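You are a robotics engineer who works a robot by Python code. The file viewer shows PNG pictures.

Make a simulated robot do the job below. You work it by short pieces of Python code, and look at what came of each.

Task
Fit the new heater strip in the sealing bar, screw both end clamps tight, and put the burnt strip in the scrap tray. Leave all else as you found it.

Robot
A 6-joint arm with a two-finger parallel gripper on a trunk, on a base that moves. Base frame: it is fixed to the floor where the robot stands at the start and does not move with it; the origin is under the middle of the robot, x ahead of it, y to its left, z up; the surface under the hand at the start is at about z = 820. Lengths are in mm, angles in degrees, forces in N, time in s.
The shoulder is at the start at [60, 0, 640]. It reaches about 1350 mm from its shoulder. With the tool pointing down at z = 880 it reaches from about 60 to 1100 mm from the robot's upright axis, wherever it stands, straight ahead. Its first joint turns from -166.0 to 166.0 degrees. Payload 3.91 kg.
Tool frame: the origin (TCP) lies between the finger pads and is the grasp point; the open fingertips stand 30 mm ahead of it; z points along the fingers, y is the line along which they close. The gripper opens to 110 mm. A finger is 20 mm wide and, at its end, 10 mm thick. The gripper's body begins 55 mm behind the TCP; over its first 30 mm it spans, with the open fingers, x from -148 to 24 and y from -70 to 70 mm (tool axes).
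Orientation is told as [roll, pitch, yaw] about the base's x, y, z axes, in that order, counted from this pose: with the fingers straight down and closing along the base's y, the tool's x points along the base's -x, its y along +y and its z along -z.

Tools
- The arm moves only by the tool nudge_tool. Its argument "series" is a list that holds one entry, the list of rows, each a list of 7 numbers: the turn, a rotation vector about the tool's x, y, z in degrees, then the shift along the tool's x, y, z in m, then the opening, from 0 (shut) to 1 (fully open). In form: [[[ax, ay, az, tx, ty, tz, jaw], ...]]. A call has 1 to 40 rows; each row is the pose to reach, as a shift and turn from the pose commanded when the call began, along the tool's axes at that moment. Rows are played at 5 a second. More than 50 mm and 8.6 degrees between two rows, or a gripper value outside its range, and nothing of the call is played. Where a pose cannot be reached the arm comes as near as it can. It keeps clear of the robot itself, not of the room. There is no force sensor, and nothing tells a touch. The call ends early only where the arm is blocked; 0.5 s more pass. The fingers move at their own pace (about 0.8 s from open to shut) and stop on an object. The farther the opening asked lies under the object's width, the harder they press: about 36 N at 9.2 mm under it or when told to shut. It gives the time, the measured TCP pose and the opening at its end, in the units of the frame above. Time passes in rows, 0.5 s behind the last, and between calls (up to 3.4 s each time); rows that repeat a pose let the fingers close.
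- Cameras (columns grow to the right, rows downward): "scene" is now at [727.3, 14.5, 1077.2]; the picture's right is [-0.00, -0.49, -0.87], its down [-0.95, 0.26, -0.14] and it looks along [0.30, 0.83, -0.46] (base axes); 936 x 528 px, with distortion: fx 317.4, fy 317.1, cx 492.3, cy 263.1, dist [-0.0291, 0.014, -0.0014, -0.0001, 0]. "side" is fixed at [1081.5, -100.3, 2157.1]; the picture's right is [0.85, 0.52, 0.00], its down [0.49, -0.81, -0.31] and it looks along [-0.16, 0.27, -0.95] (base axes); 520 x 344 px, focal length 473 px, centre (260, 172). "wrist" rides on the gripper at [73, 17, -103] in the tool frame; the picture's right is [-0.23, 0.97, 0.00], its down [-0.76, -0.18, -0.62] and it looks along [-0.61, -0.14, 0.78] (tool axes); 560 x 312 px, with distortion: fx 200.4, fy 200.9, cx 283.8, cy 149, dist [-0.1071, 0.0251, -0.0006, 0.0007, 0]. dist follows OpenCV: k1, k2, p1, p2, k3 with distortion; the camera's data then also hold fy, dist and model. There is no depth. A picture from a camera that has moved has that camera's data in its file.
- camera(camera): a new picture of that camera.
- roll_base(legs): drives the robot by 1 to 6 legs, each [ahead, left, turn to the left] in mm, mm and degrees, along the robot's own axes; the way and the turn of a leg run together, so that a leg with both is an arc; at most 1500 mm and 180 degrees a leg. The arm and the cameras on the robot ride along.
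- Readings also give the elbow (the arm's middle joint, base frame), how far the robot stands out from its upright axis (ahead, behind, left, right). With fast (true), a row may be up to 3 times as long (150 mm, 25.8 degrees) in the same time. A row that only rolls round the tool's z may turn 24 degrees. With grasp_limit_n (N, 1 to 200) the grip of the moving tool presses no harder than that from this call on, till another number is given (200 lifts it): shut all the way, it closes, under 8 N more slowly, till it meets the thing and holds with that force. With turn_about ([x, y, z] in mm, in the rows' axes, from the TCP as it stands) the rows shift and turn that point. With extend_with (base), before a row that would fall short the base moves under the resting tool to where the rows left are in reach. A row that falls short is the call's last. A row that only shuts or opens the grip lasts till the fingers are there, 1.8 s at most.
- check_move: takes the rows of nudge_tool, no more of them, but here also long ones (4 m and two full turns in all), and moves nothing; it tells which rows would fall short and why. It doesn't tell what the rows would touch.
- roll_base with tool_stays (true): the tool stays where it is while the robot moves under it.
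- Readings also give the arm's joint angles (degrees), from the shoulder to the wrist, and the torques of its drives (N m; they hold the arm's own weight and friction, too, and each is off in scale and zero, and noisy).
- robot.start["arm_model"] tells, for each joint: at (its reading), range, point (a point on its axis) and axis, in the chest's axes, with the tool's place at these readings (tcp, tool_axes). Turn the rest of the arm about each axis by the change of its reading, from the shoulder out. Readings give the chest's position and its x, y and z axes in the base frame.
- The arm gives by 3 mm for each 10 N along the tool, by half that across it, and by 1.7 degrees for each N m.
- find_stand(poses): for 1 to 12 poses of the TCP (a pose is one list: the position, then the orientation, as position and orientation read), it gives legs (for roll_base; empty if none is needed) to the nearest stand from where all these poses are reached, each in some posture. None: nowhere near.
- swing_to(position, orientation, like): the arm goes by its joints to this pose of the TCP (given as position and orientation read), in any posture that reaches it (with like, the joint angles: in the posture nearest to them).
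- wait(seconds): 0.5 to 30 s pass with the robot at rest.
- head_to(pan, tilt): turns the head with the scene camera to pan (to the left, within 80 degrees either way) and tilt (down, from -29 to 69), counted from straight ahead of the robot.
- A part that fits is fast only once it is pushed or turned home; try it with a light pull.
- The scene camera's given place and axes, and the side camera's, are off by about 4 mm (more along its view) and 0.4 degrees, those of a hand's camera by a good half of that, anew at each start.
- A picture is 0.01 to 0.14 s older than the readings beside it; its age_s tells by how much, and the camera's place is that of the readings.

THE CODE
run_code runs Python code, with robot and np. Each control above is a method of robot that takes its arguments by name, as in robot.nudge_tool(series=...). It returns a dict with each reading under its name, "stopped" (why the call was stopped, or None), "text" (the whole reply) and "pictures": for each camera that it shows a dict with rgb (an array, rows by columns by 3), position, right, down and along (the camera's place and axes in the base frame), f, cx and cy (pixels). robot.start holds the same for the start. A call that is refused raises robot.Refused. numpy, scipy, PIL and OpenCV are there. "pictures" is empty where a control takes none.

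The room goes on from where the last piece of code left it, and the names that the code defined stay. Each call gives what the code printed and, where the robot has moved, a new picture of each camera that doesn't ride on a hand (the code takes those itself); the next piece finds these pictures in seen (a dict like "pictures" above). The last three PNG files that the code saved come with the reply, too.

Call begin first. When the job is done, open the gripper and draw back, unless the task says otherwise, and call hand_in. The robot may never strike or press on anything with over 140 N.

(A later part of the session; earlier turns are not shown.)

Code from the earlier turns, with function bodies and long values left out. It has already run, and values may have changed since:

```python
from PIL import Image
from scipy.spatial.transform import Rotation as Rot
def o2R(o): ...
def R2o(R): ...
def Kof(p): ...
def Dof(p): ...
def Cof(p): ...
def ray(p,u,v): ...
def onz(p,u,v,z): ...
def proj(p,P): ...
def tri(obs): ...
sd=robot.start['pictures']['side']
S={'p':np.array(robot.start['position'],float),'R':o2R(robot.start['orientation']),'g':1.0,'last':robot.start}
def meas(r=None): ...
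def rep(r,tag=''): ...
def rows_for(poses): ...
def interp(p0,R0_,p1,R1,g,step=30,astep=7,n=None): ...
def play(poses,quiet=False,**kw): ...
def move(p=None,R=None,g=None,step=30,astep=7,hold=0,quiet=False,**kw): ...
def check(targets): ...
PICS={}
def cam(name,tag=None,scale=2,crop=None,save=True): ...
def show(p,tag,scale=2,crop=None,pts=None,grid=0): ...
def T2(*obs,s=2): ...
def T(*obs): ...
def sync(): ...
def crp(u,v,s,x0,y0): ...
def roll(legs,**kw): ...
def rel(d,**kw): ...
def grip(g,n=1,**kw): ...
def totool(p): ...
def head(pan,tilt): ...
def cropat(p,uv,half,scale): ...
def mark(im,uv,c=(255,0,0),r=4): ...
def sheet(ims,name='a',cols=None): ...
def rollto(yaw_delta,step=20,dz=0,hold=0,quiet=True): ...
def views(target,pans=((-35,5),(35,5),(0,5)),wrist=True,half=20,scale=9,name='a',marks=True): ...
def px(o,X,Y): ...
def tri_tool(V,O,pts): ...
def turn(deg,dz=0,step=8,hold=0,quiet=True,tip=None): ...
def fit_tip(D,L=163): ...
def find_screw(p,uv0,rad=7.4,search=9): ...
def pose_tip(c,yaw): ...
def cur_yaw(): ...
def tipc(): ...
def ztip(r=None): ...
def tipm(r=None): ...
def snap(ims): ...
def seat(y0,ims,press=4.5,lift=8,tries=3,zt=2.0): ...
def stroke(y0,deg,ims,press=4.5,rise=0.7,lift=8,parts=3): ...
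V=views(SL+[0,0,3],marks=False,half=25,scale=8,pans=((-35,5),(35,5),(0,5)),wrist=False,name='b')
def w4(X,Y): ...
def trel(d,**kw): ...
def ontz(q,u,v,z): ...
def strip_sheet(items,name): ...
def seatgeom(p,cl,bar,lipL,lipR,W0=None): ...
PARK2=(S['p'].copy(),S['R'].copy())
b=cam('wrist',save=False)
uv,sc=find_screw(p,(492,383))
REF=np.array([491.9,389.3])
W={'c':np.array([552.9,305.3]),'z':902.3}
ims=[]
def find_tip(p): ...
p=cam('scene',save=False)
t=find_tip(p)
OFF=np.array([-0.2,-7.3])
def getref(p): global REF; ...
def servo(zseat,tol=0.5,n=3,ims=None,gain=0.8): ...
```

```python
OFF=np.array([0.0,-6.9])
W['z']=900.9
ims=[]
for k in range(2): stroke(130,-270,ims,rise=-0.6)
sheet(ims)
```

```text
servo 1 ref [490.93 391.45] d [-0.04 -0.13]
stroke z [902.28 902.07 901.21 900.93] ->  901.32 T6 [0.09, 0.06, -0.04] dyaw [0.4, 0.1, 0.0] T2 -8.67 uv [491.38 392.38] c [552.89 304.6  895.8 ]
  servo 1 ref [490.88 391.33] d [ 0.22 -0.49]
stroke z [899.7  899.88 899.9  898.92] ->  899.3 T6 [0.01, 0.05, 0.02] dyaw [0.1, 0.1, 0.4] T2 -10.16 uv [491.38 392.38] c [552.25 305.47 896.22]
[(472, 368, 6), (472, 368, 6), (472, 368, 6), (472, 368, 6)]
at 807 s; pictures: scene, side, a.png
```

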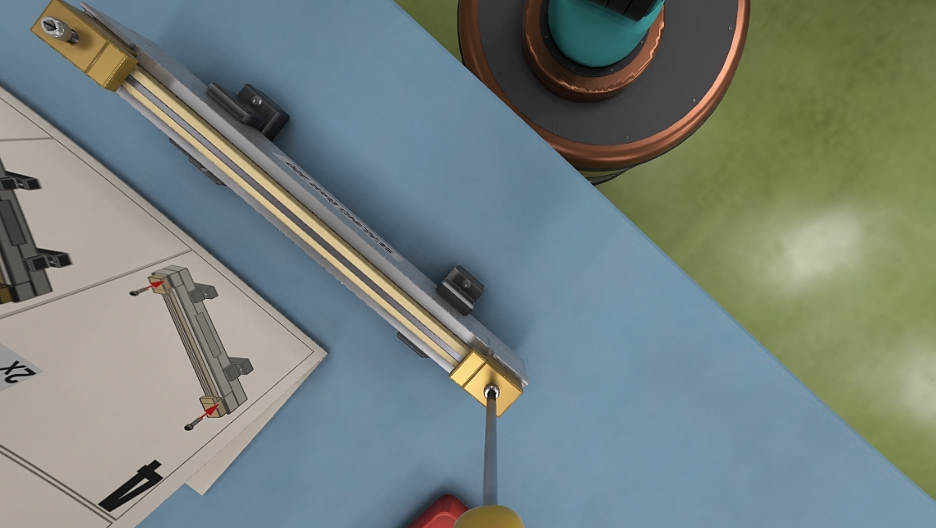

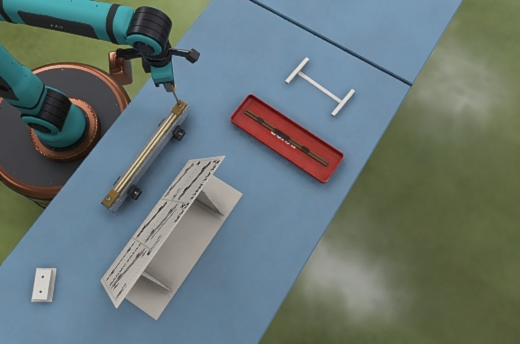

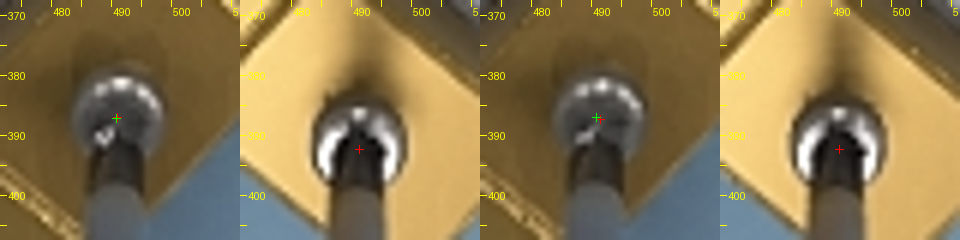

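```python
def fine(y0,deg,ims,press=6,inc=18,tmax=0.45,rise=-0.6):
    z0=seat(y0,ims,press); n=int(round(abs(deg)/inc)); log=[]; stop=False
    for i in range(n):
        r=turn(deg/n,dz=rise/n,step=6,hold=1); S['yaw']=y0+deg*(i+1)/n
        lag=(r['orientation'][2]-cur_yaw()+180)%360-180
        log.append((round(S['yaw']),round(float(ztip()),1),r['joint torques'][6],round(float(lag),1),r['grip_width']))
        if abs(r['joint torques'][6]-0.1)>tmax or abs(lag)>1.5: stop=True;break
    uv=snap(ims); W['z']=float(np.mean([l[1] for l in log[-5:]]))
    print(z0,log,uv,'T2',r['joint torques'][1]); return stop
ims=[]
for k in range(3):
    if fine(130,-270,ims): break
sheet(ims)
```

```text
servo 0 ref [490.8 391.3] d [-0.28  0.28]
898.6815313268954 [(112, 898.1, 0.1, 0.2, 32.8), (94, 900.3, 0.1, 0.3, 32.8), (76, 899.8, 0.11, 0.0, 32.8), (58, 899.7, 0.04, 0.3, 32.8), (40, 899.2, 0.05, 0.3, 32.8), (22, 899.1, 0.16, 0.3, 32.8), (4, 899.8, 0.08, 0.2, 32.8), (-14, 899.2, 0.14, 0.2, 32.8), (-32, 899.1, 0.02, 0.2, 32.8), (-50, 900.0, 0.1, 0.3, 32.8), (-68, 898.6, 0.05, 0.2, 32.7), (-86, 899.5, 0.09, 0.3, 32.7), (-104, 898.5, 0.03, 0.2, 32.7), (-122, 900.0, 0.12, 0.3, 32.7), (-140, 899.1, 0.1, 0.1, 32.7)] [491.12 392.38] T2 -7.29
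  servo 1 ref [490.73 391.35] d [-0.14 -0.26]
898.3257660603906 [(112, 898.4, 0.07, 0.3, 32.7), (94, 898.9, 0.03, 0.2, 32.7), (76, 899.2, 0.07, 0.4, 32.7), (58, 899.2, 0.13, 0.0, 32.7), (40, 898.9, 0.16, 0.1, 32.7), (22, 898.9, 0.17, 0.2, 32.7), (4, 897.9, 0.06, 0.0, 32.7), (-14, 898.7, 0.06, 0.2, 32.7), (-32, 898.4, 0.08, 0.4, 32.7), (-50, 898.4, 0.11, 0.3, 32.7), (-68, 898.0, 0.12, 0.2, 32.7), (-86, 898.8, 0.0, 0.4, 32.7), (-104, 898.7, 0.15, 0.3, 32.7), (-122, 899.1, 0.12, 0.2, 32.7), (-140, 897.8, 0.04, 0.3, 32.7)] [490.88 392.38] T2 -8.81
  servo 1 ref [490.67 391.08] d [-0.3   0.36]
897.1904909723685 [(112, 897.2, 0.14, 0.1, 32.7), (94, 898.6, 0.09, 0.2, 32.7), (76, 897.2, 0.14, 0.3, 32.7), (58, 898.0, 0.09, 0.1, 32.7), (40, 897.4, 0.16, 0.4, 32.7), (22, 897.4, 0.13, 0.5, 32.7), (4, 897.2, 0.23, 0.4, 32.7), (-14, 897.8, 0.28, 0.5, 32.7), (-32, 897.0, 0.32, 0.5, 32.7), (-50, 897.8, 0.38, 1.0, 32.7), (-68, 897.2, 0.44, 1.0, 32.7), (-86, 897.6, 0.49, 1.1, 32.7), (-104, 898.0, 0.55, 1.3, 32.7)] [490.62 392.38] T2 -8.9
[(472, 368, 6), (472, 368, 6), (472, 368, 6), (472, 368, 6), (472, 368, 6), (472, 368, 6)]
at 872 s; pictures: scene, side, a.png
```

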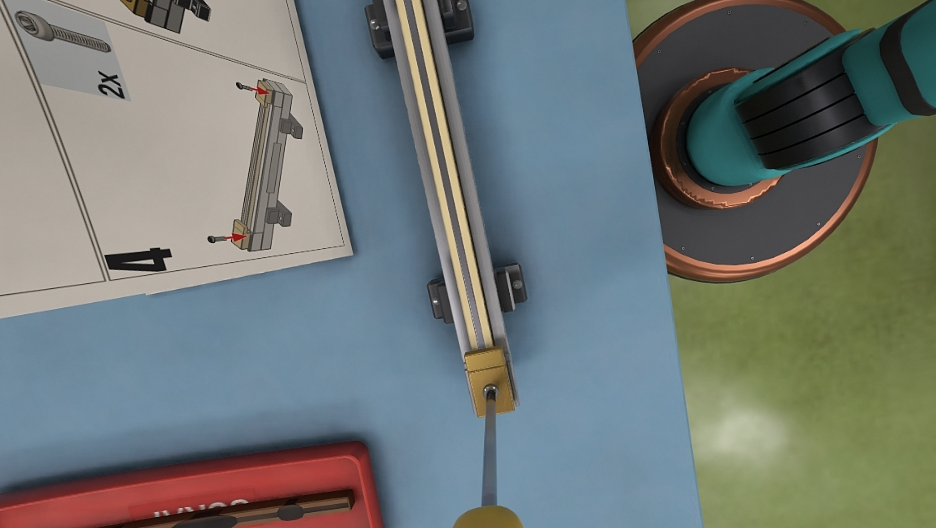

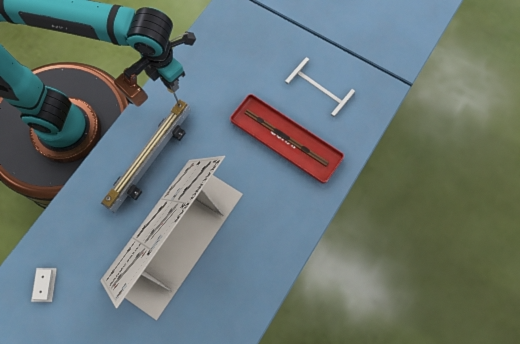

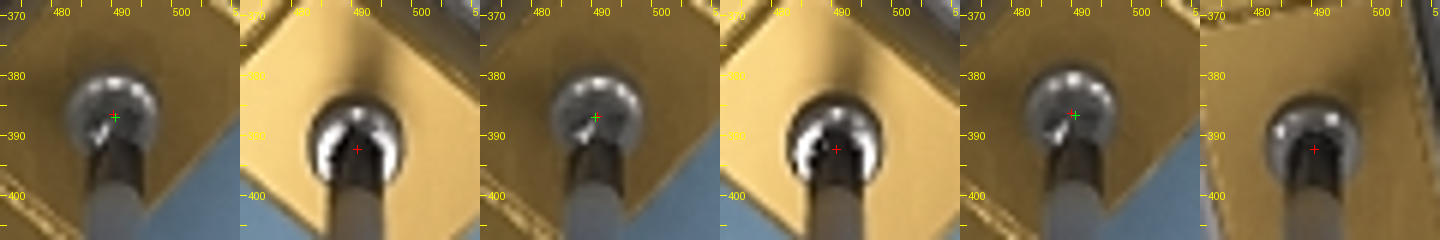

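```python
rel([0,0,-2.5],quiet=True)
def creep(n,inc=-8,tmax=0.85):
    ims=[]
    for i in range(n):
        r=turn(inc,step=4,hold=1); S['yaw']+=inc
        lag=(r['orientation'][2]-cur_yaw()+180)%360-180
        print(round(S['yaw']),round(float(ztip()),1),'T6',r['joint torques'][6],'lag',round(float(lag),1),'g',r['grip_width'],'T2',r['joint torques'][1],snap(ims))
        if abs(r['joint torques'][6]-0.1)>tmax: break
    return ims
sheet(creep(5))
```

```text
-112 898.0 T6 0.54 lag 1.4 g 32.7 T2 -7.12 [490.62 392.38]
-120 898.9 T6 0.56 lag 1.5 g 32.7 T2 -6.22 [490.88 392.38]
-128 898.9 T6 0.66 lag 1.5 g 32.7 T2 -5.58 [490.88 392.38]
-136 898.9 T6 0.6 lag 1.3 g 32.7 T2 -6.56 [490.88 392.12]
-144 897.8 T6 0.92 lag 2.3 g 32.8 T2 -5.71 [490.88 392.38]
[(472, 368, 6), (472, 368, 6), (472, 368, 6), (472, 368, 6), (472, 368, 6)]
at 877 s; pictures: scene, side, a.png
```

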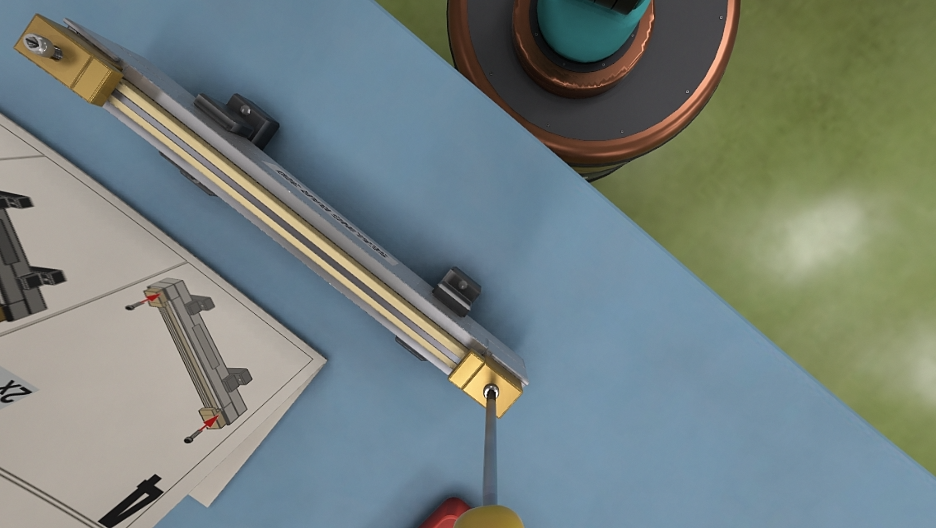

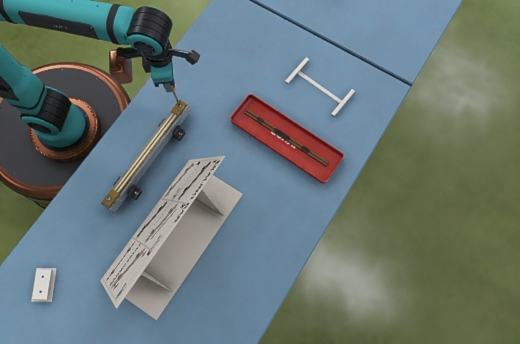

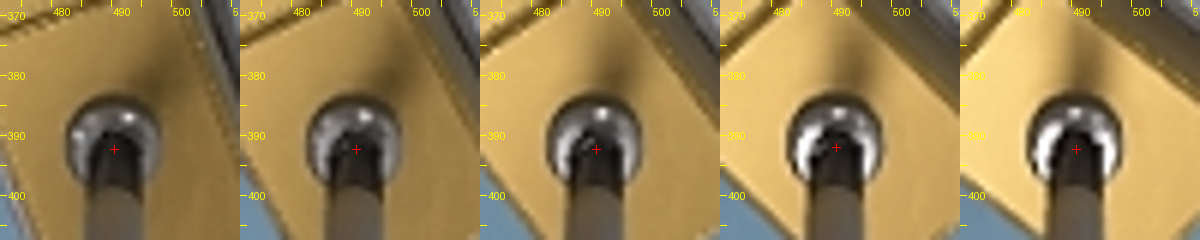

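```python
r=turn(3,hold=1); S['yaw']+=3; print(r['joint torques'])
rel([0,0,16],step=3,quiet=True); p=cam('scene','TL',save=False); ims=[cropat(p,(492,385),20,6)]
rel([0,0,35],step=15,quiet=True)
rollto(-S['yaw']); S['yaw']=0
move(*pose_tip([547.3,-30.1,945],0),quiet=True)
rollto(95); S['yaw']=95
move(*pose_tip([547.3,-30.1,912],95),step=8)
W={'c':np.array([547.3,-30.1]),'z':901.8}
for k in range(3): stroke(95,-270,ims,rise=-0.6)
sheet(ims)
```

```text
[-2.23, -6.06, -4.05, -8.72, -0.16, -0.17, 0.09]
 t 889.7 pos [ 545.8  -28.2 1075. ] ori [-0.2, -0.2, 94.8] grip 32.5 err [-0.2 -1.5  0. ] [ 0.22 -0.18 -0.2 ] J [16.1, -7.8, 0.0, 97.6, 0.4, 90.0, -112.4] 
  servo 2 ref [490.03 390.9 ] d [-0.17  0.43]
stroke z [901.7  901.71 901.52 901.39] ->  901.28 T6 [0.05, 0.11, 0.08] dyaw [0.2, 0.3, 0.2] T2 -8.26 uv [490.88 391.12] c [547.64 -31.67 896.7 ]
  servo 3 ref [490.04 390.88] d [-1.19  0.93]
stroke z [901.6  899.51 899.75 900.2 ] ->  899.96 T6 [-0.02, 0.1, 0.08] dyaw [0.3, 0.3, -0.0] T2 -9.62 uv [490.88 391.12] c [548.12 -32.53 896.18]
  servo 2 ref [489.95 390.93] d [-0.03  0.54]
stroke z [901.59 899.5  899.93 899.21] ->  899.75 T6 [0.1, 0.05, 0.14] dyaw [-0.0, 0.5, 0.3] T2 -8.16 uv [490.88 391.12] c [548.48 -32.62 894.86]
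[(472, 365, 6), (472, 368, 6), (472, 368, 6), (472, 368, 6), (472, 368, 6), (472, 368, 6), (472, 368, 6)]
at 934 s; pictures: scene, side, a.png
```

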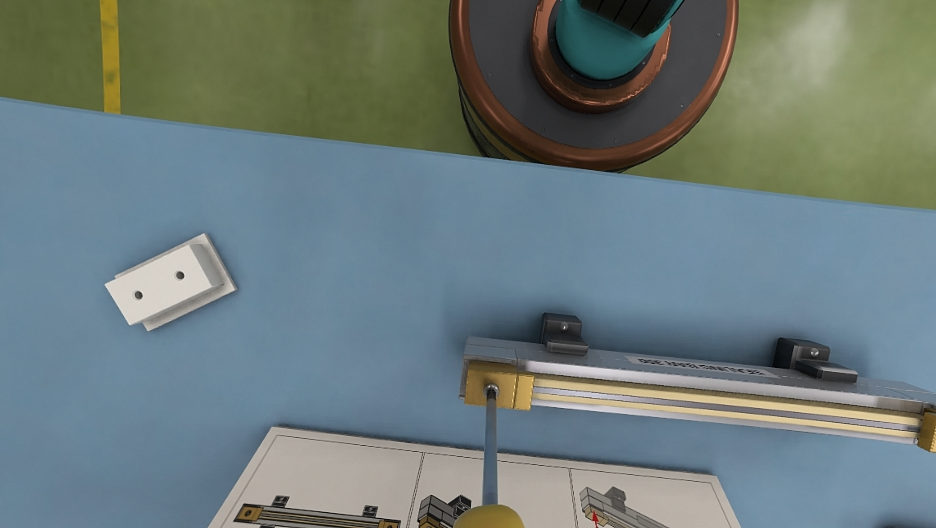

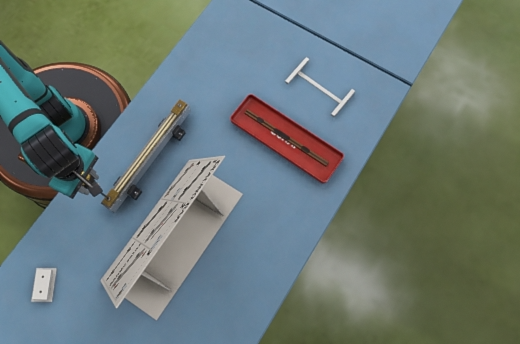

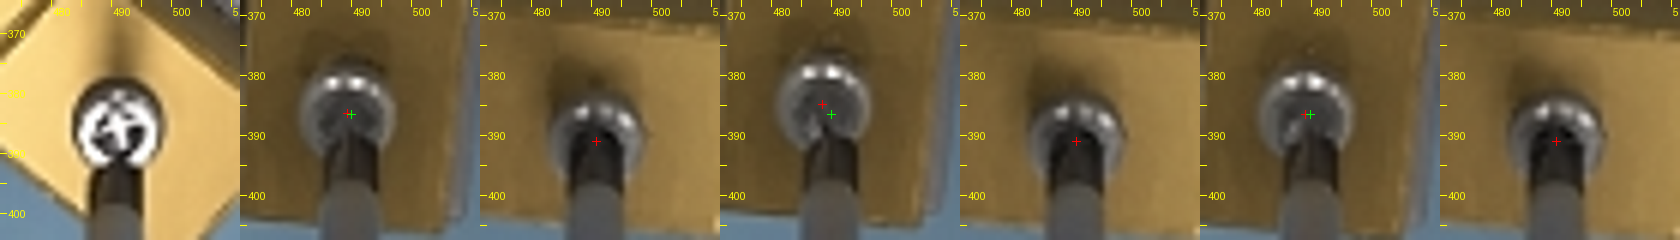

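```python
W['c']=np.array([547.8,-31.3]); W['z']=899.4
ims=[]
for k in range(4):
    if fine(95,-270,ims,tmax=0.38): break
sheet(ims)
```

```text
servo 2 ref [490.1  390.74] d [0.28 0.31]
899.0797560669126 [(77, 899.1, 0.03, 0.4, 32.5), (59, 898.9, 0.09, 0.3, 32.5), (41, 898.9, 0.02, 0.4, 32.5), (23, 899.5, 0.09, 0.2, 32.5), (5, 899.0, 0.13, 0.4, 32.5), (-13, 899.1, 0.1, 0.2, 32.5), (-31, 899.5, 0.11, 0.3, 32.5), (-49, 898.7, 0.1, 0.3, 32.5), (-67, 898.2, 0.08, 0.2, 32.5), (-85, 898.9, -0.04, 0.2, 32.5), (-103, 897.6, 0.02, 0.5, 32.5), (-121, 900.2, 0.16, 0.3, 32.5), (-139, 898.7, -0.01, 0.1, 32.5), (-157, 899.4, 0.05, 0.2, 32.5), (-175, 898.6, 0.13, 0.2, 32.5)] [490.88 391.12] T2 -9.07
  servo 1 ref [490.05 390.84] d [0.38 0.28]
898.7173103510503 [(77, 899.6, -0.02, 0.3, 32.5), (59, 898.9, 0.13, 0.1, 32.5), (41, 897.4, 0.15, 0.2, 32.5), (23, 899.0, 0.06, 0.2, 32.5), (5, 899.5, 0.06, 0.2, 32.5), (-13, 898.1, 0.07, 0.2, 32.5), (-31, 898.4, 0.1, 0.1, 32.5), (-49, 897.1, 0.04, 0.1, 32.5), (-67, 898.0, 0.07, 0.4, 32.5), (-85, 897.9, 0.06, 0.0, 32.5), (-103, 898.1, 0.11, 0.1, 32.5), (-121, 897.7, 0.1, 0.4, 32.5), (-139, 898.8, 0.0, 0.1, 32.5), (-157, 898.9, -0.07, 0.3, 32.5), (-175, 898.1, 0.1, 0.3, 32.5)] [490.88 391.38] T2 -8.69
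  servo 2 ref [489.96 390.83] d [0.39 0.22]
898.5206806137226 [(77, 896.9, 0.12, 0.3, 32.5), (59, 898.6, 0.04, 0.1, 32.5), (41, 897.9, 0.07, 0.4, 32.5), (23, 898.1, 0.06, 0.1, 32.5), (5, 898.1, 0.18, 0.4, 32.5), (-13, 897.6, 0.23, 0.5, 32.5), (-31, 897.2, 0.21, 0.5, 32.5), (-49, 897.7, 0.25, 0.9, 32.5), (-67, 897.5, 0.24, 0.6, 32.5), (-85, 897.2, 0.35, 0.7, 32.5), (-103, 898.3, 0.38, 1.0, 32.5), (-121, 898.3, 0.35, 1.0, 32.5), (-139, 897.6, 0.37, 1.1, 32.5), (-157, 897.6, 0.55, 1.2, 32.5)] [490.62 391.62] T2 -7.82
[(472, 368, 6), (472, 368, 6), (472, 368, 6), (472, 368, 6), (472, 368, 6), (472, 368, 6)]
at 1002 s; pictures: scene, side, a.png
```

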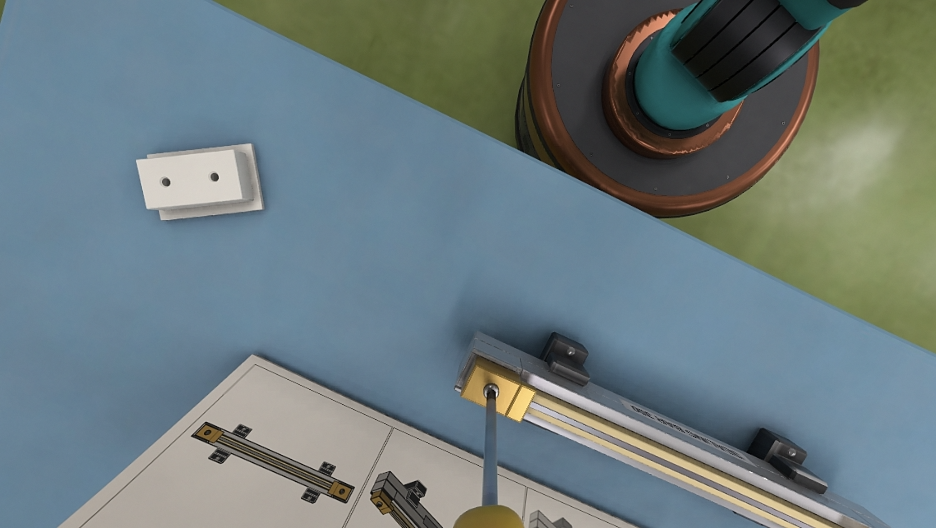

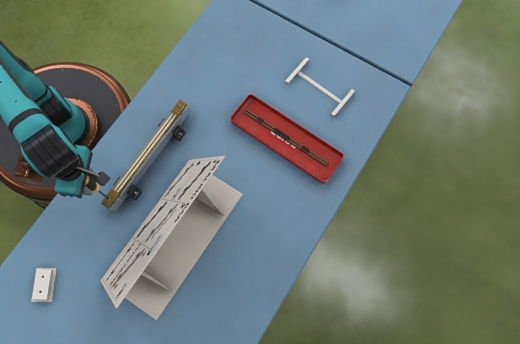

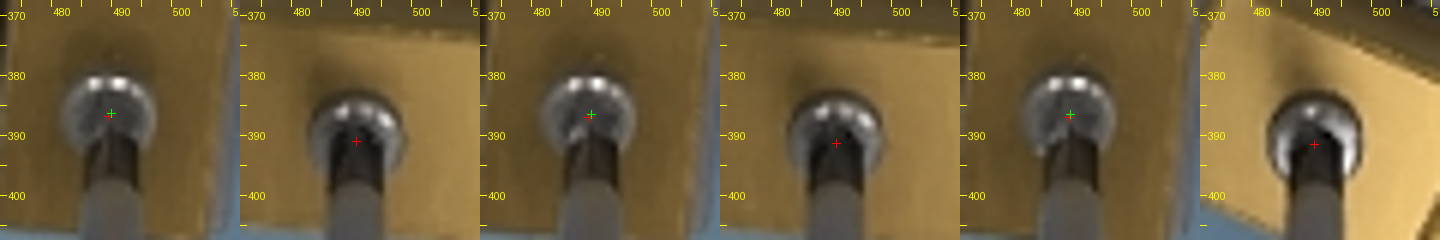

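```python
rel([0,0,-2.5],quiet=True)
sheet(creep(7,inc=-4,tmax=0.75))
```

```text
-161 897.7 T6 0.42 lag 1.4 g 32.5 T2 -5.99 [490.62 391.62]
-165 897.7 T6 0.62 lag 1.6 g 32.5 T2 -6.03 [490.62 391.62]
-169 897.7 T6 0.57 lag 1.5 g 32.5 T2 -6.72 [490.62 391.38]
-173 897.7 T6 0.62 lag 1.6 g 32.5 T2 -6.27 [490.88 391.38]
-177 899.1 T6 0.59 lag 1.3 g 32.5 T2 -5.87 [490.88 391.38]
-181 898.3 T6 0.68 lag 1.8 g 32.5 T2 -7.2 [490.88 391.38]
-185 898.2 T6 0.95 lag 2.4 g 32.6 T2 -6.69 [491.12 392.62]
[(472, 368, 6), (472, 368, 6), (472, 368, 6), (472, 368, 6), (472, 368, 6), (472, 368, 6), (472, 368, 6)]
at 1007 s; pictures: scene, side, a.png
```

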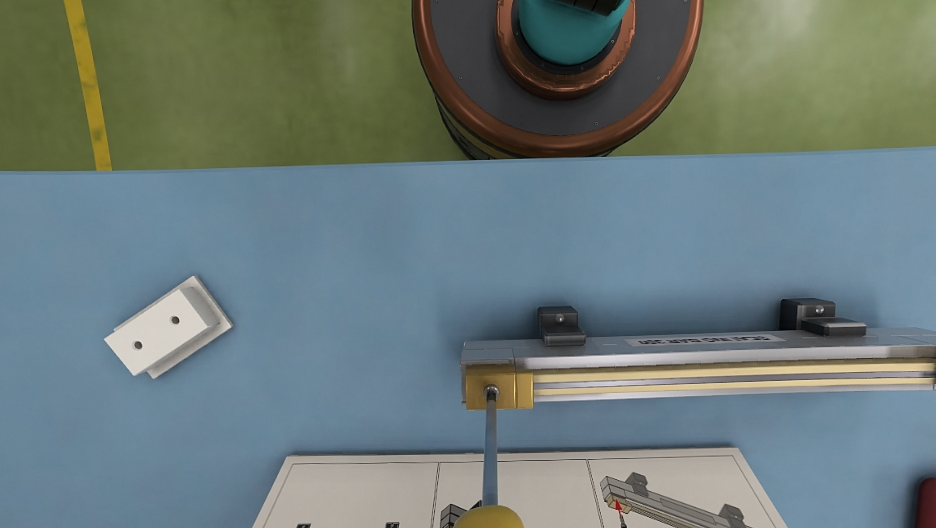

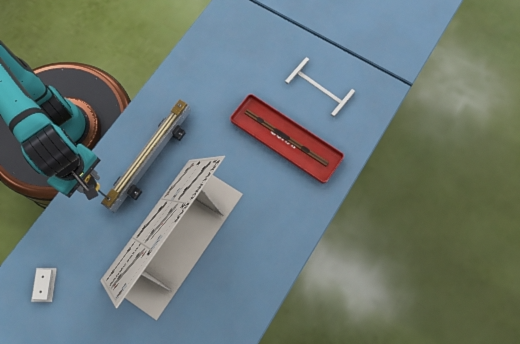

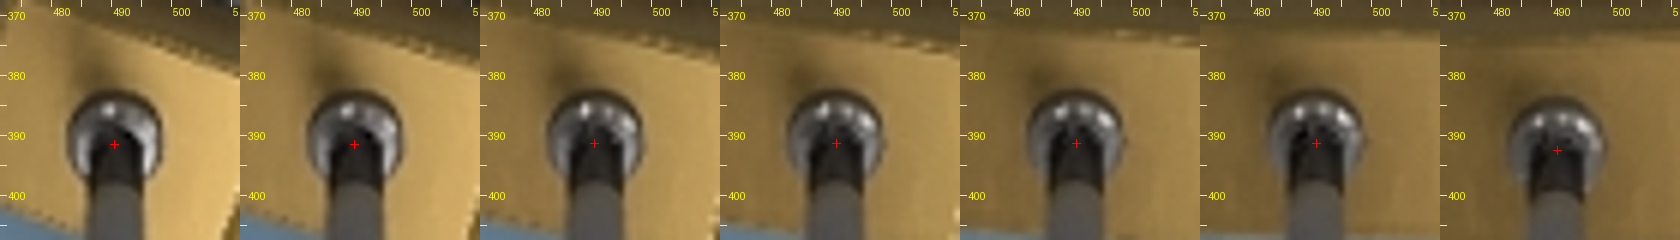

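```python
r=turn(3,hold=1); S['yaw']+=3; print(r['joint torques'])
rel([0,0,16],step=3,quiet=True); rel([0,0,40],step=15,quiet=True)
rollto(-S['yaw']); S['yaw']=0
move([500,450,1130],[0,0,0],quiet=True)
move([400,560,1100],[0,-45,-1],quiet=True)
move(PARK2[0]+[0,0,140],PARK2[1],quiet=True)
head(0,27)
move(PARK2[0]+[0,0,20],PARK2[1],step=20,quiet=True)
move(PARK2[0]+[0,0,0],PARK2[1],step=4)
p=cam('scene',save=False); print(S['last']['joint torques'])
```

```text
[-1.97, -5.46, -4.31, -10.15, -0.25, -0.07, 0.14]
 t 1025.8 pos [423.6 623.5 839.4] ori [0.0, -87.6, -0.9] grip 32.5 err [-2.4  0.1  3.6] [0.  0.2 0.4] J [-73.4, 7.3, 0.0, 130.3, -101.4, 76.9, 138.7] 
[-2.64, -23.98, -4.39, -13.72, -1.11, 1.03, 0.13]
at 1026 s; pictures: scene, side
```

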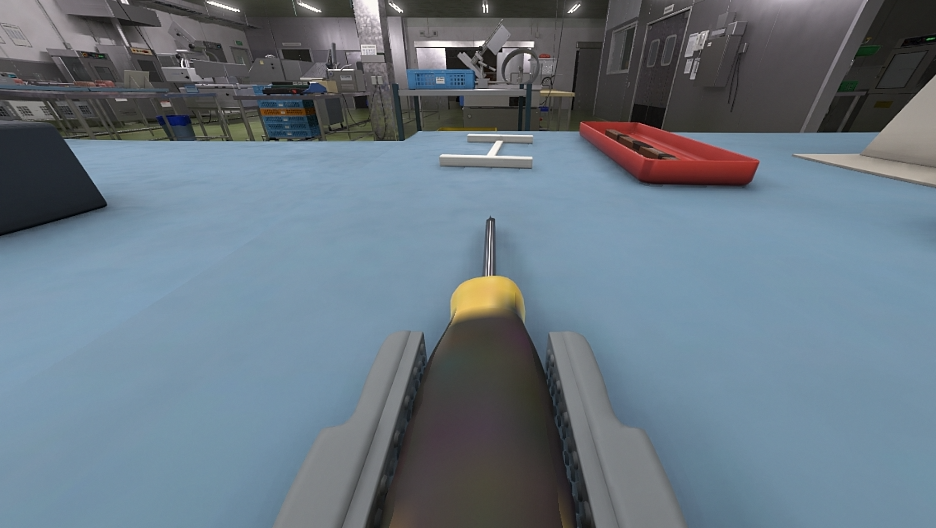

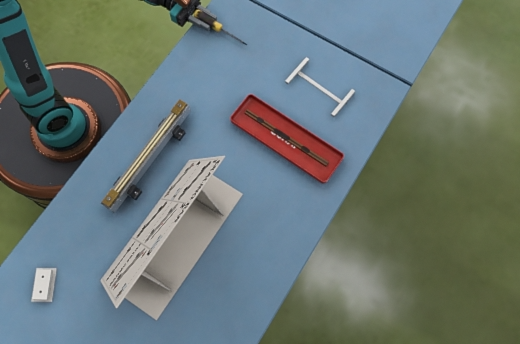

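```python
r=rel([1,0,-2]); print(r['joint torques'])
r=rel([0,0,-1.5]); print(r['joint torques'])
grip(0.33,2,quiet=True); grip(0.42,2,quiet=True); grip(0.55,2,quiet=True)
rel([-100,2,4],step=15,quiet=True)
move([320,600,980],[0,-70,-1],quiet=True)
move([430,330,960],[0,-60,0],quiet=True)
head(0,20)
move([470,305,905],[0,-72,0],step=20)
a=cam('scene','F1',save=False)
move([450,250,990],[0,-40,0],quiet=True)
move([450,-30,990],[0,-40,0],quiet=True)
move([470,-30,915],[0,-65,0],step=20)
b=cam('scene','F2',save=False)
sheet([cropat(a,proj(a,[553,298,892])[0],80,5),cropat(b,proj(b,[548,-22,892])[0],80,5)])
```

```text
t 1026.4 pos [424.1 623.6 835.9] ori [-0.1, -87.6, -0.8] grip 32.5 err [-2.9  0.2  2.1] [-0.   0.2  0.4] J [-73.3, 7.6, 0.0, 130.3, -101.5, 76.9, 139.0] 
[-2.13, -24.52, -4.01, -14.18, -1.13, 1.05, 0.09]
 t 1026.9 pos [423.6 623.6 834.6] ori [0.0, -87.7, -1.0] grip 32.5 err [-3.4  0.2  2.3] [0.  0.1 0.3] J [-73.3, 7.6, 0.0, 130.4, -101.5, 76.9, 139.1] 
[-2.75, -23.24, -4.18, -13.68, -1.03, 0.97, 0.17]
 t 1038.1 pos [466.9 305.4 906.8] ori [-0.1, -71.8, 0.4] grip 60.8 err [-3.1  0.4  1.8] [-0.03  0.2   0.3 ] J [-40.6, -26.3, 0.0, 144.8, -97.8, 36.9, 113.6] 
 t 1043.5 pos [468.5 -30.6 915.6] ori [0.4, -65.2, -0.5] grip 60.8 err [-1.5 -0.6  0.6] [ 0.17 -0.2  -0.14] J [33.2, -28.3, 0.0, 142.4, 81.5, 31.6, -96.0] 
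[(431, 229, 5), (391, 234, 5)]
at 1044 s; pictures: scene, side, a.png
```

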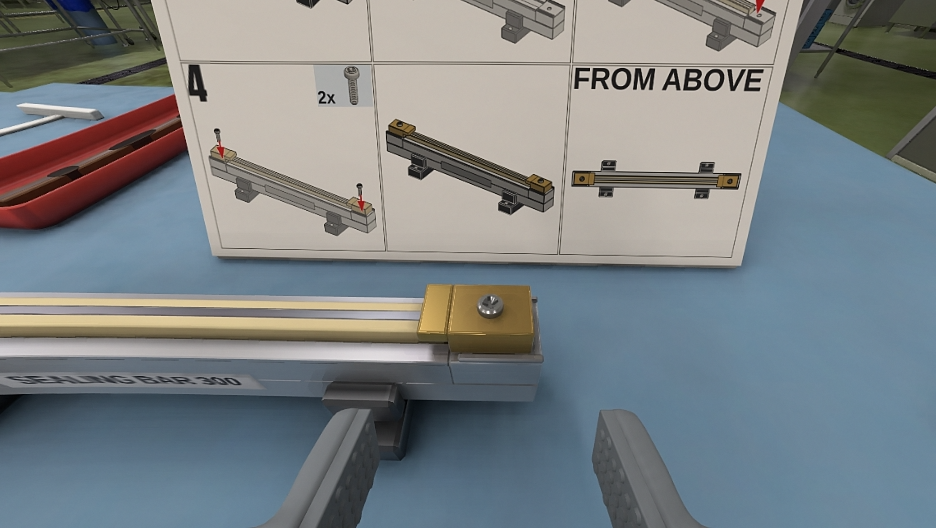

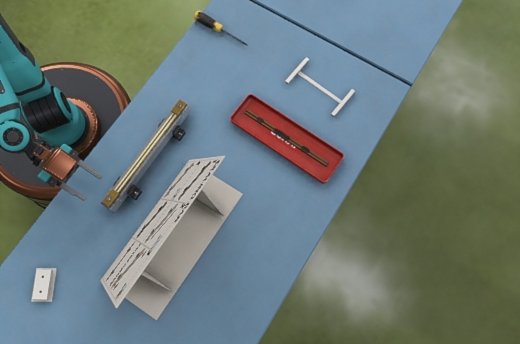

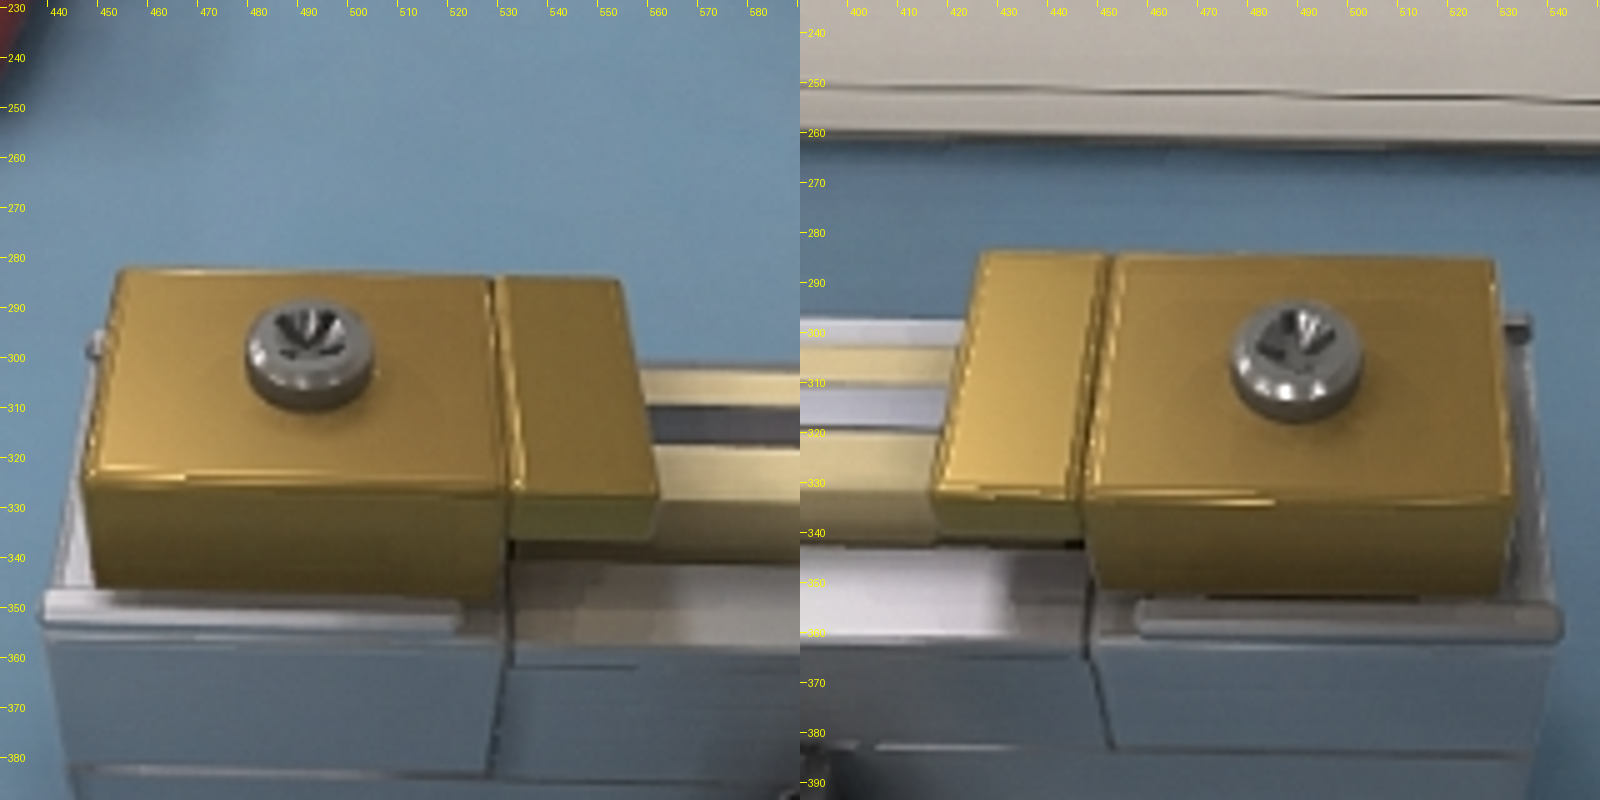

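```python
move([450,-30,1000],[0,-30,0],quiet=True)
move([470,130,1020],[0,0,0],quiet=True)
head(0,10)
move([410,620,1000],[0,-10,-1],quiet=True)
move([410,620,940],[0,-10,-1])
p=cam('scene','pk10',save=False)
```

```text
t 1053.3 pos [409.6 619.4 941.5] ori [0.3, -9.9, -1.0] grip 60.8 err [-0.4 -0.6  1.5] [0.3  0.09 0.05] J [-58.5, -0.4, 0.0, 104.4, -8.7, 70.6, 60.5]
at 1053 s; pictures: scene, side
```

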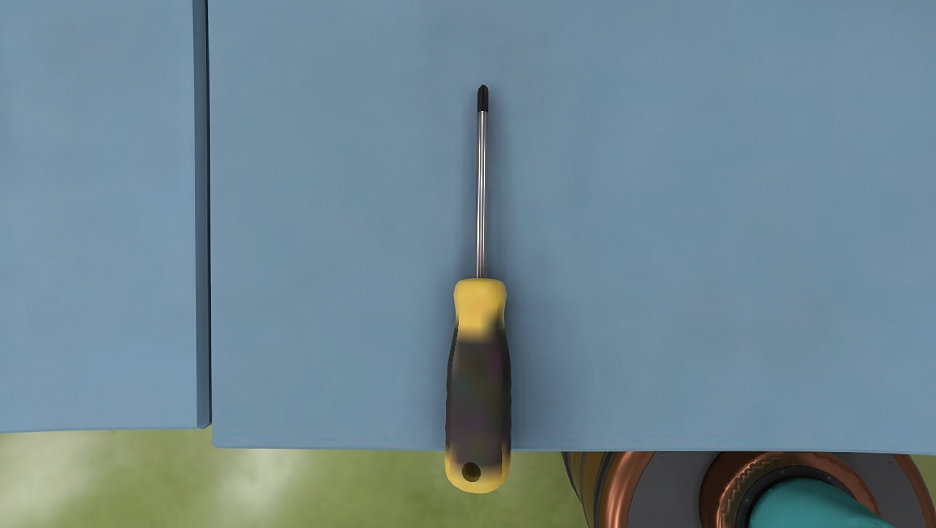

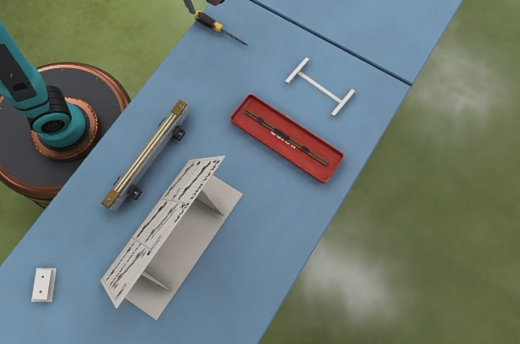

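```python
p=PICS['pk10']; tipP=onz(p,483.3,85,829.5); endP=onz(p,477.5,493,837); dv=tipP-endP; yaw=np.degrees(np.arctan2(dv[1],dv[0])); print(tipP,endP,yaw)
g=endP+dv/np.linalg.norm(dv)*49
head(0,27)
move([g[0],g[1],900],[0,0,yaw],step=15)
p=cam('scene',save=False)
move([g[0],g[1],856],step=8)
grip(0.0,2)
rel([0,0,40],step=10)
p=cam('wrist','gw',scale=1.2)
```

```text
[587.5  621.18 829.5 ] [380.2  627.25 837.  ] -1.675582104891324
 t 1056.4 pos [425.7 624.5 903.1] ori [0.2, 0.1, -1.5] grip 60.8 err [-3.45 -1.31  3.1 ] [0.2  0.09 0.18] J [-54.7, 3.5, 0.0, 103.8, 0.0, 72.4, 54.7] 
 t 1058.0 pos [427.8 624.4 858.6] ori [0.2, 0.1, -1.5] grip 60.8 err [-1.35 -1.41  2.6 ] [0.2  0.09 0.18] J [-54.8, 4.6, 0.0, 107.2, 0.0, 67.9, 54.8] 
 t 1059.0 pos [427.5 624.1 858.5] ori [-0.1, 0.2, -1.5] grip 32.3 err [-1.65 -1.71  2.5 ] [-0.09  0.2   0.18] J [-54.8, 4.7, 0.0, 107.2, 0.1, 68.1, 54.8] 
 t 1060.3 pos [428.6 625.1 896.8] ori [-0.2, 0.1, -1.5] grip 32.3 err [-0.55 -0.71  0.8 ] [-0.2   0.11  0.18] J [-54.7, 3.7, 0.0, 104.0, 0.0, 72.3, 54.7]
at 1060 s; pictures: scene, side, gw.png
```

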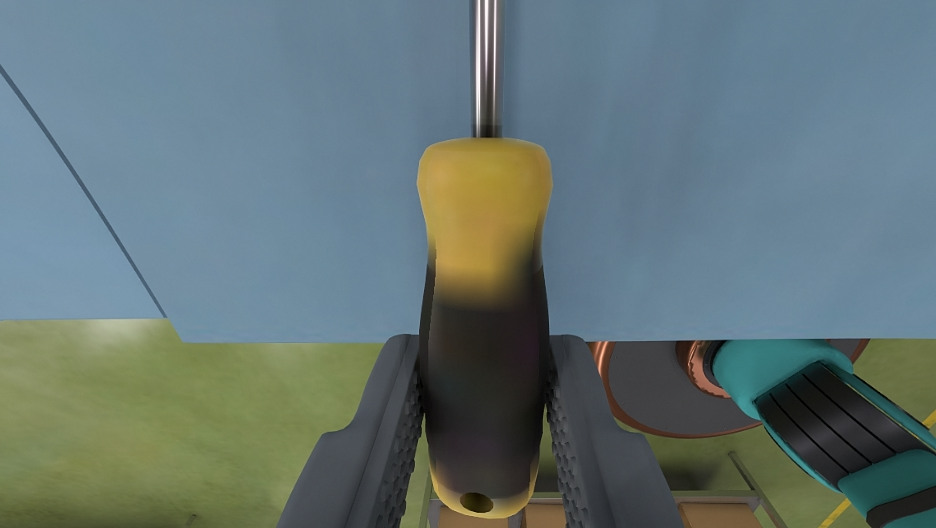

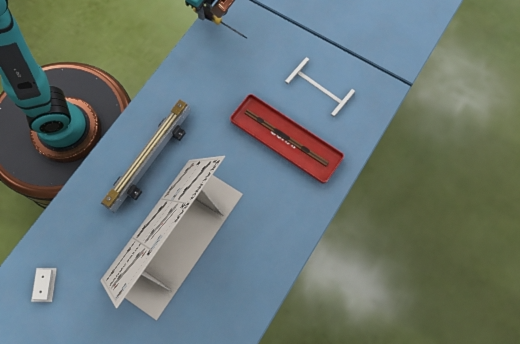

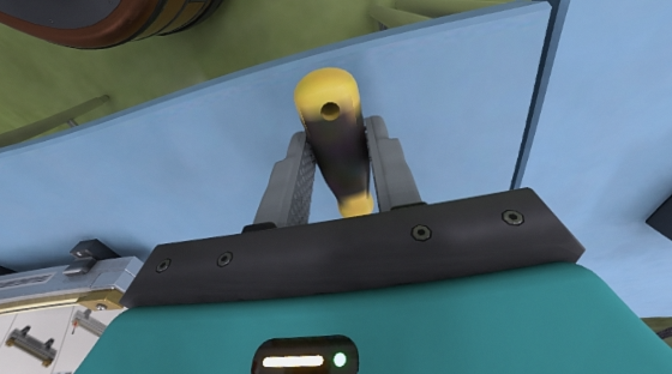

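```python
move([430,600,1050],step=25,quiet=True)
move([468,115,1120],[0,0,-1.5])
def drive_to(X,Y,turn=0):
    x,y,h=S['last']['robot x, y, heading']
    d=Rot.from_euler('z',-h,degrees=True).apply([X-x,Y-y,0])
    return roll([[float(d[0]),float(d[1]),0]])
drive_to(-15,-950)
drive_to(880,-950)
x,y,h=S['last']['robot x, y, heading']
roll([[0,0,90.5-h]])
```

```text
t 1066.9 pos [ 467.2  115.2 1122.2] ori [-0.1, 0.2, -1.5] grip 32.1 err [-0.8  0.2  2.2] [-0.09  0.2   0.  ] J [0.1, -16.7, 0.0, 100.3, 0.0, 96.5, -0.1] 
 t 1072.5 pos [ 449.4 -966.9 1121.5] ori [-0.1, 0.1, -3.1] grip 32.1 err [0. 0. 0.] [0. 0. 0.] J [0.1, -16.7, 0.0, 100.3, 0.0, 96.4, -0.1] 
[-22.0, -941.4, -3.2]
 t 1077.0 pos [1337.9 -974.2 1122.1] ori [-0.1, 0.2, -3.1] grip 32.1 err [0. 0. 0.] [0. 0. 0.] J [0.1, -16.8, 0.0, 100.4, 0.0, 96.5, -0.1] 
[865.4, -950.8, -2.9]
 t 1081.3 pos [ 857.3 -473.8 1121. ] ori [0.0, 0.1, 90.9] grip 32.1 err [0. 0. 0.] [0. 0. 0.] J [0.1, -16.7, 0.0, 100.3, 0.0, 96.4, -0.1] 
[862.0, -950.2, 90.8]
at 1081 s; pictures: scene, side
```

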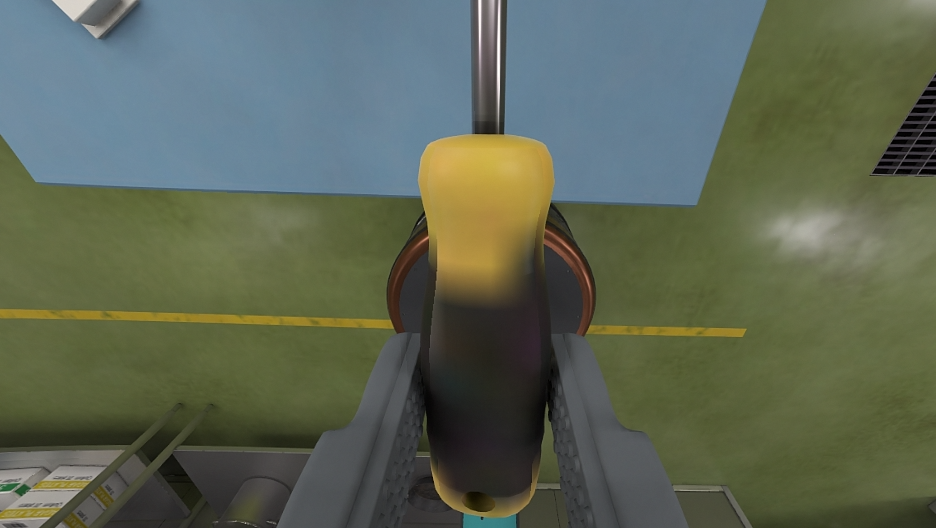

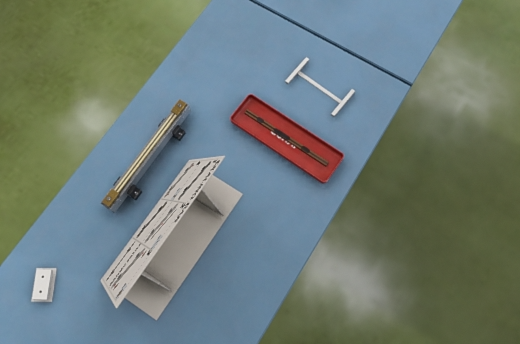

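```python
move([893,-400,960],[0,0,91],step=25)
move([893,-116,900],step=20)
move([893,-116,868],step=8)
for i in range(6):
    r=rel([0,0,-2.5],hold=1); print(r['joint torques'])
    if r['position'][2]<858.6: break
p=cam('scene',save=False)
```

```text
t 1083.5 pos [ 893.4 -400.8  960.5] ori [-0.1, 0.2, 90.8] grip 32.1 err [ 0.4 -0.8  0.5] [-0.2 -0.1 -0.2] J [4.4, -10.2, 0.0, 111.8, 0.0, 78.4, -4.4] 
 t 1087.0 pos [ 895.8 -115.1  900.8] ori [-0.1, 0.2, 90.8] grip 32.1 err [2.8 0.9 0.8] [-0.2 -0.1 -0.2] J [3.2, 17.8, 0.0, 85.4, 0.0, 76.7, -3.2] 
 t 1088.3 pos [ 895.3 -116.4  869.8] ori [-0.1, 0.2, 90.8] grip 32.1 err [ 2.3 -0.4  1.8] [-0.2 -0.1 -0.2] J [3.3, 18.3, 0.0, 88.1, 0.0, 73.4, -3.3] 
 t 1088.8 pos [ 895.1 -116.2  865.7] ori [-0.1, 0.3, 90.8] grip 32.1 err [ 2.1 -0.2  0.2] [-0.3 -0.1 -0.2] J [3.2, 18.4, 0.0, 88.3, 0.0, 73.2, -3.2] 
[-2.6, -37.17, -4.05, -17.2, -0.01, -0.19, 0.1]
 t 1089.3 pos [ 895.3 -116.6  863.7] ori [-0.1, 0.3, 90.8] grip 32.1 err [ 2.3 -0.6  0.7] [-0.3 -0.1 -0.2] J [3.2, 18.4, 0.0, 88.6, 0.0, 72.9, -3.2] 
[-2.27, -37.16, -4.14, -17.26, -0.18, -0.19, 0.09]
 t 1089.9 pos [ 894.7 -116.5  860.7] ori [-0.1, 0.3, 90.8] grip 32.1 err [ 1.7 -0.5  0.2] [-0.3 -0.1 -0.2] J [3.1, 18.4, 0.0, 88.8, 0.0, 72.7, -3.1] 
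[-1.89, -37.65, -3.92, -17.03, -0.03, -0.06, 0.07]
 t 1090.4 pos [ 895.9 -118.   859.1] ori [-0.1, 0.2, 90.8] grip 32.1 err [ 2.9 -2.   1.1] [-0.2 -0.1 -0.2] J [3.2, 18.4, 0.0, 89.0, 0.0, 72.4, -3.2] 
[-1.82, -36.49, -4.26, -16.8, -0.09, -0.08, 0.12]
 t 1090.9 pos [ 896.  -117.8  858.8] ori [0.0, -0.1, 90.8] grip 32.1 err [ 3.  -1.8  3.3] [ 0.1  0.  -0.2] J [3.2, 18.4, 0.0, 89.1, 0.1, 72.1, -3.2] 
[-2.02, -33.16, -4.17, -15.68, -0.15, -0.54, 0.12]
 t 1091.4 pos [ 894.7 -117.5  858.1] ori [-0.1, -0.5, 90.8] grip 32.1 err [ 1.7 -1.5  5.1] [ 0.5  -0.09 -0.2 ] J [3.2, 18.3, 0.0, 89.3, 0.1, 71.7, -3.2] 
[-1.99, -29.35, -4.5, -13.72, -0.24, -0.19, 0.14]
at 1091 s; pictures: scene, side
```

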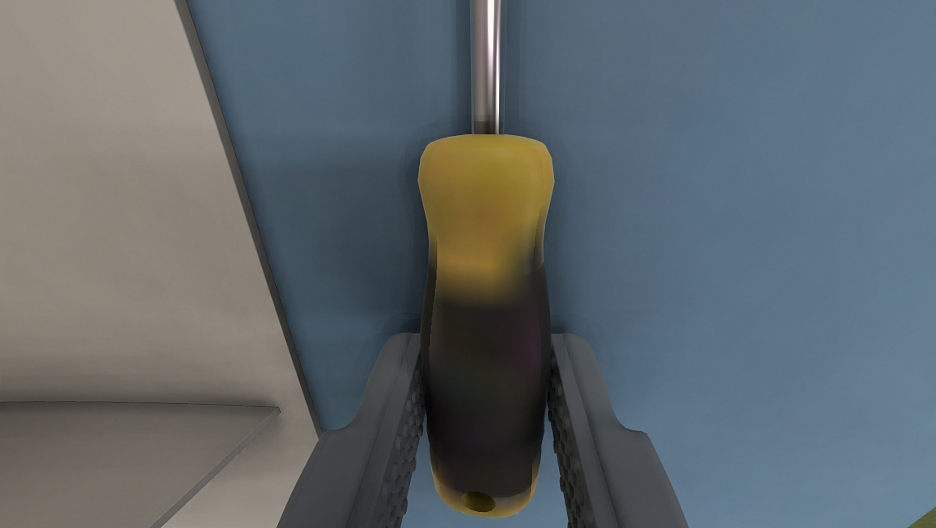

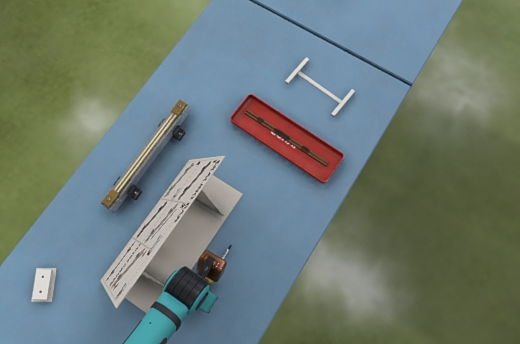

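```python
rel([0,0,4],quiet=True,hold=1)
grip(0.34,2,quiet=True); grip(0.43,2,quiet=True); grip(0.55,2,quiet=True)
rel([0,0,60],step=12,quiet=True)
move([893,-420,980],[0,0,91],step=25,quiet=True)
head(0,0)
move([880,-480,1150],[0,-30,91],g=1.0)
robot.wait(seconds=2)
p=cam('side',save=False)
A=Image.fromarray(sd['rgb']).crop((10,30,400,340)).resize((780,620),Image.BICUBIC); B=Image.fromarray(p['rgb']).crop((10,30,400,340)).resize((780,620),Image.BICUBIC)
sheet([A,B])
```

```text
t 1102.2 pos [ 881.  -478.8 1150.7] ori [0.0, -30.2, 90.8] grip 109.6 err [1.  1.2 0.7] [ 0.2  0.  -0.2] J [4.3, -26.8, 0.0, 106.9, 2.4, 69.8, -4.6] 
[None, None]
at 1104 s; pictures: scene, side, a.png
```

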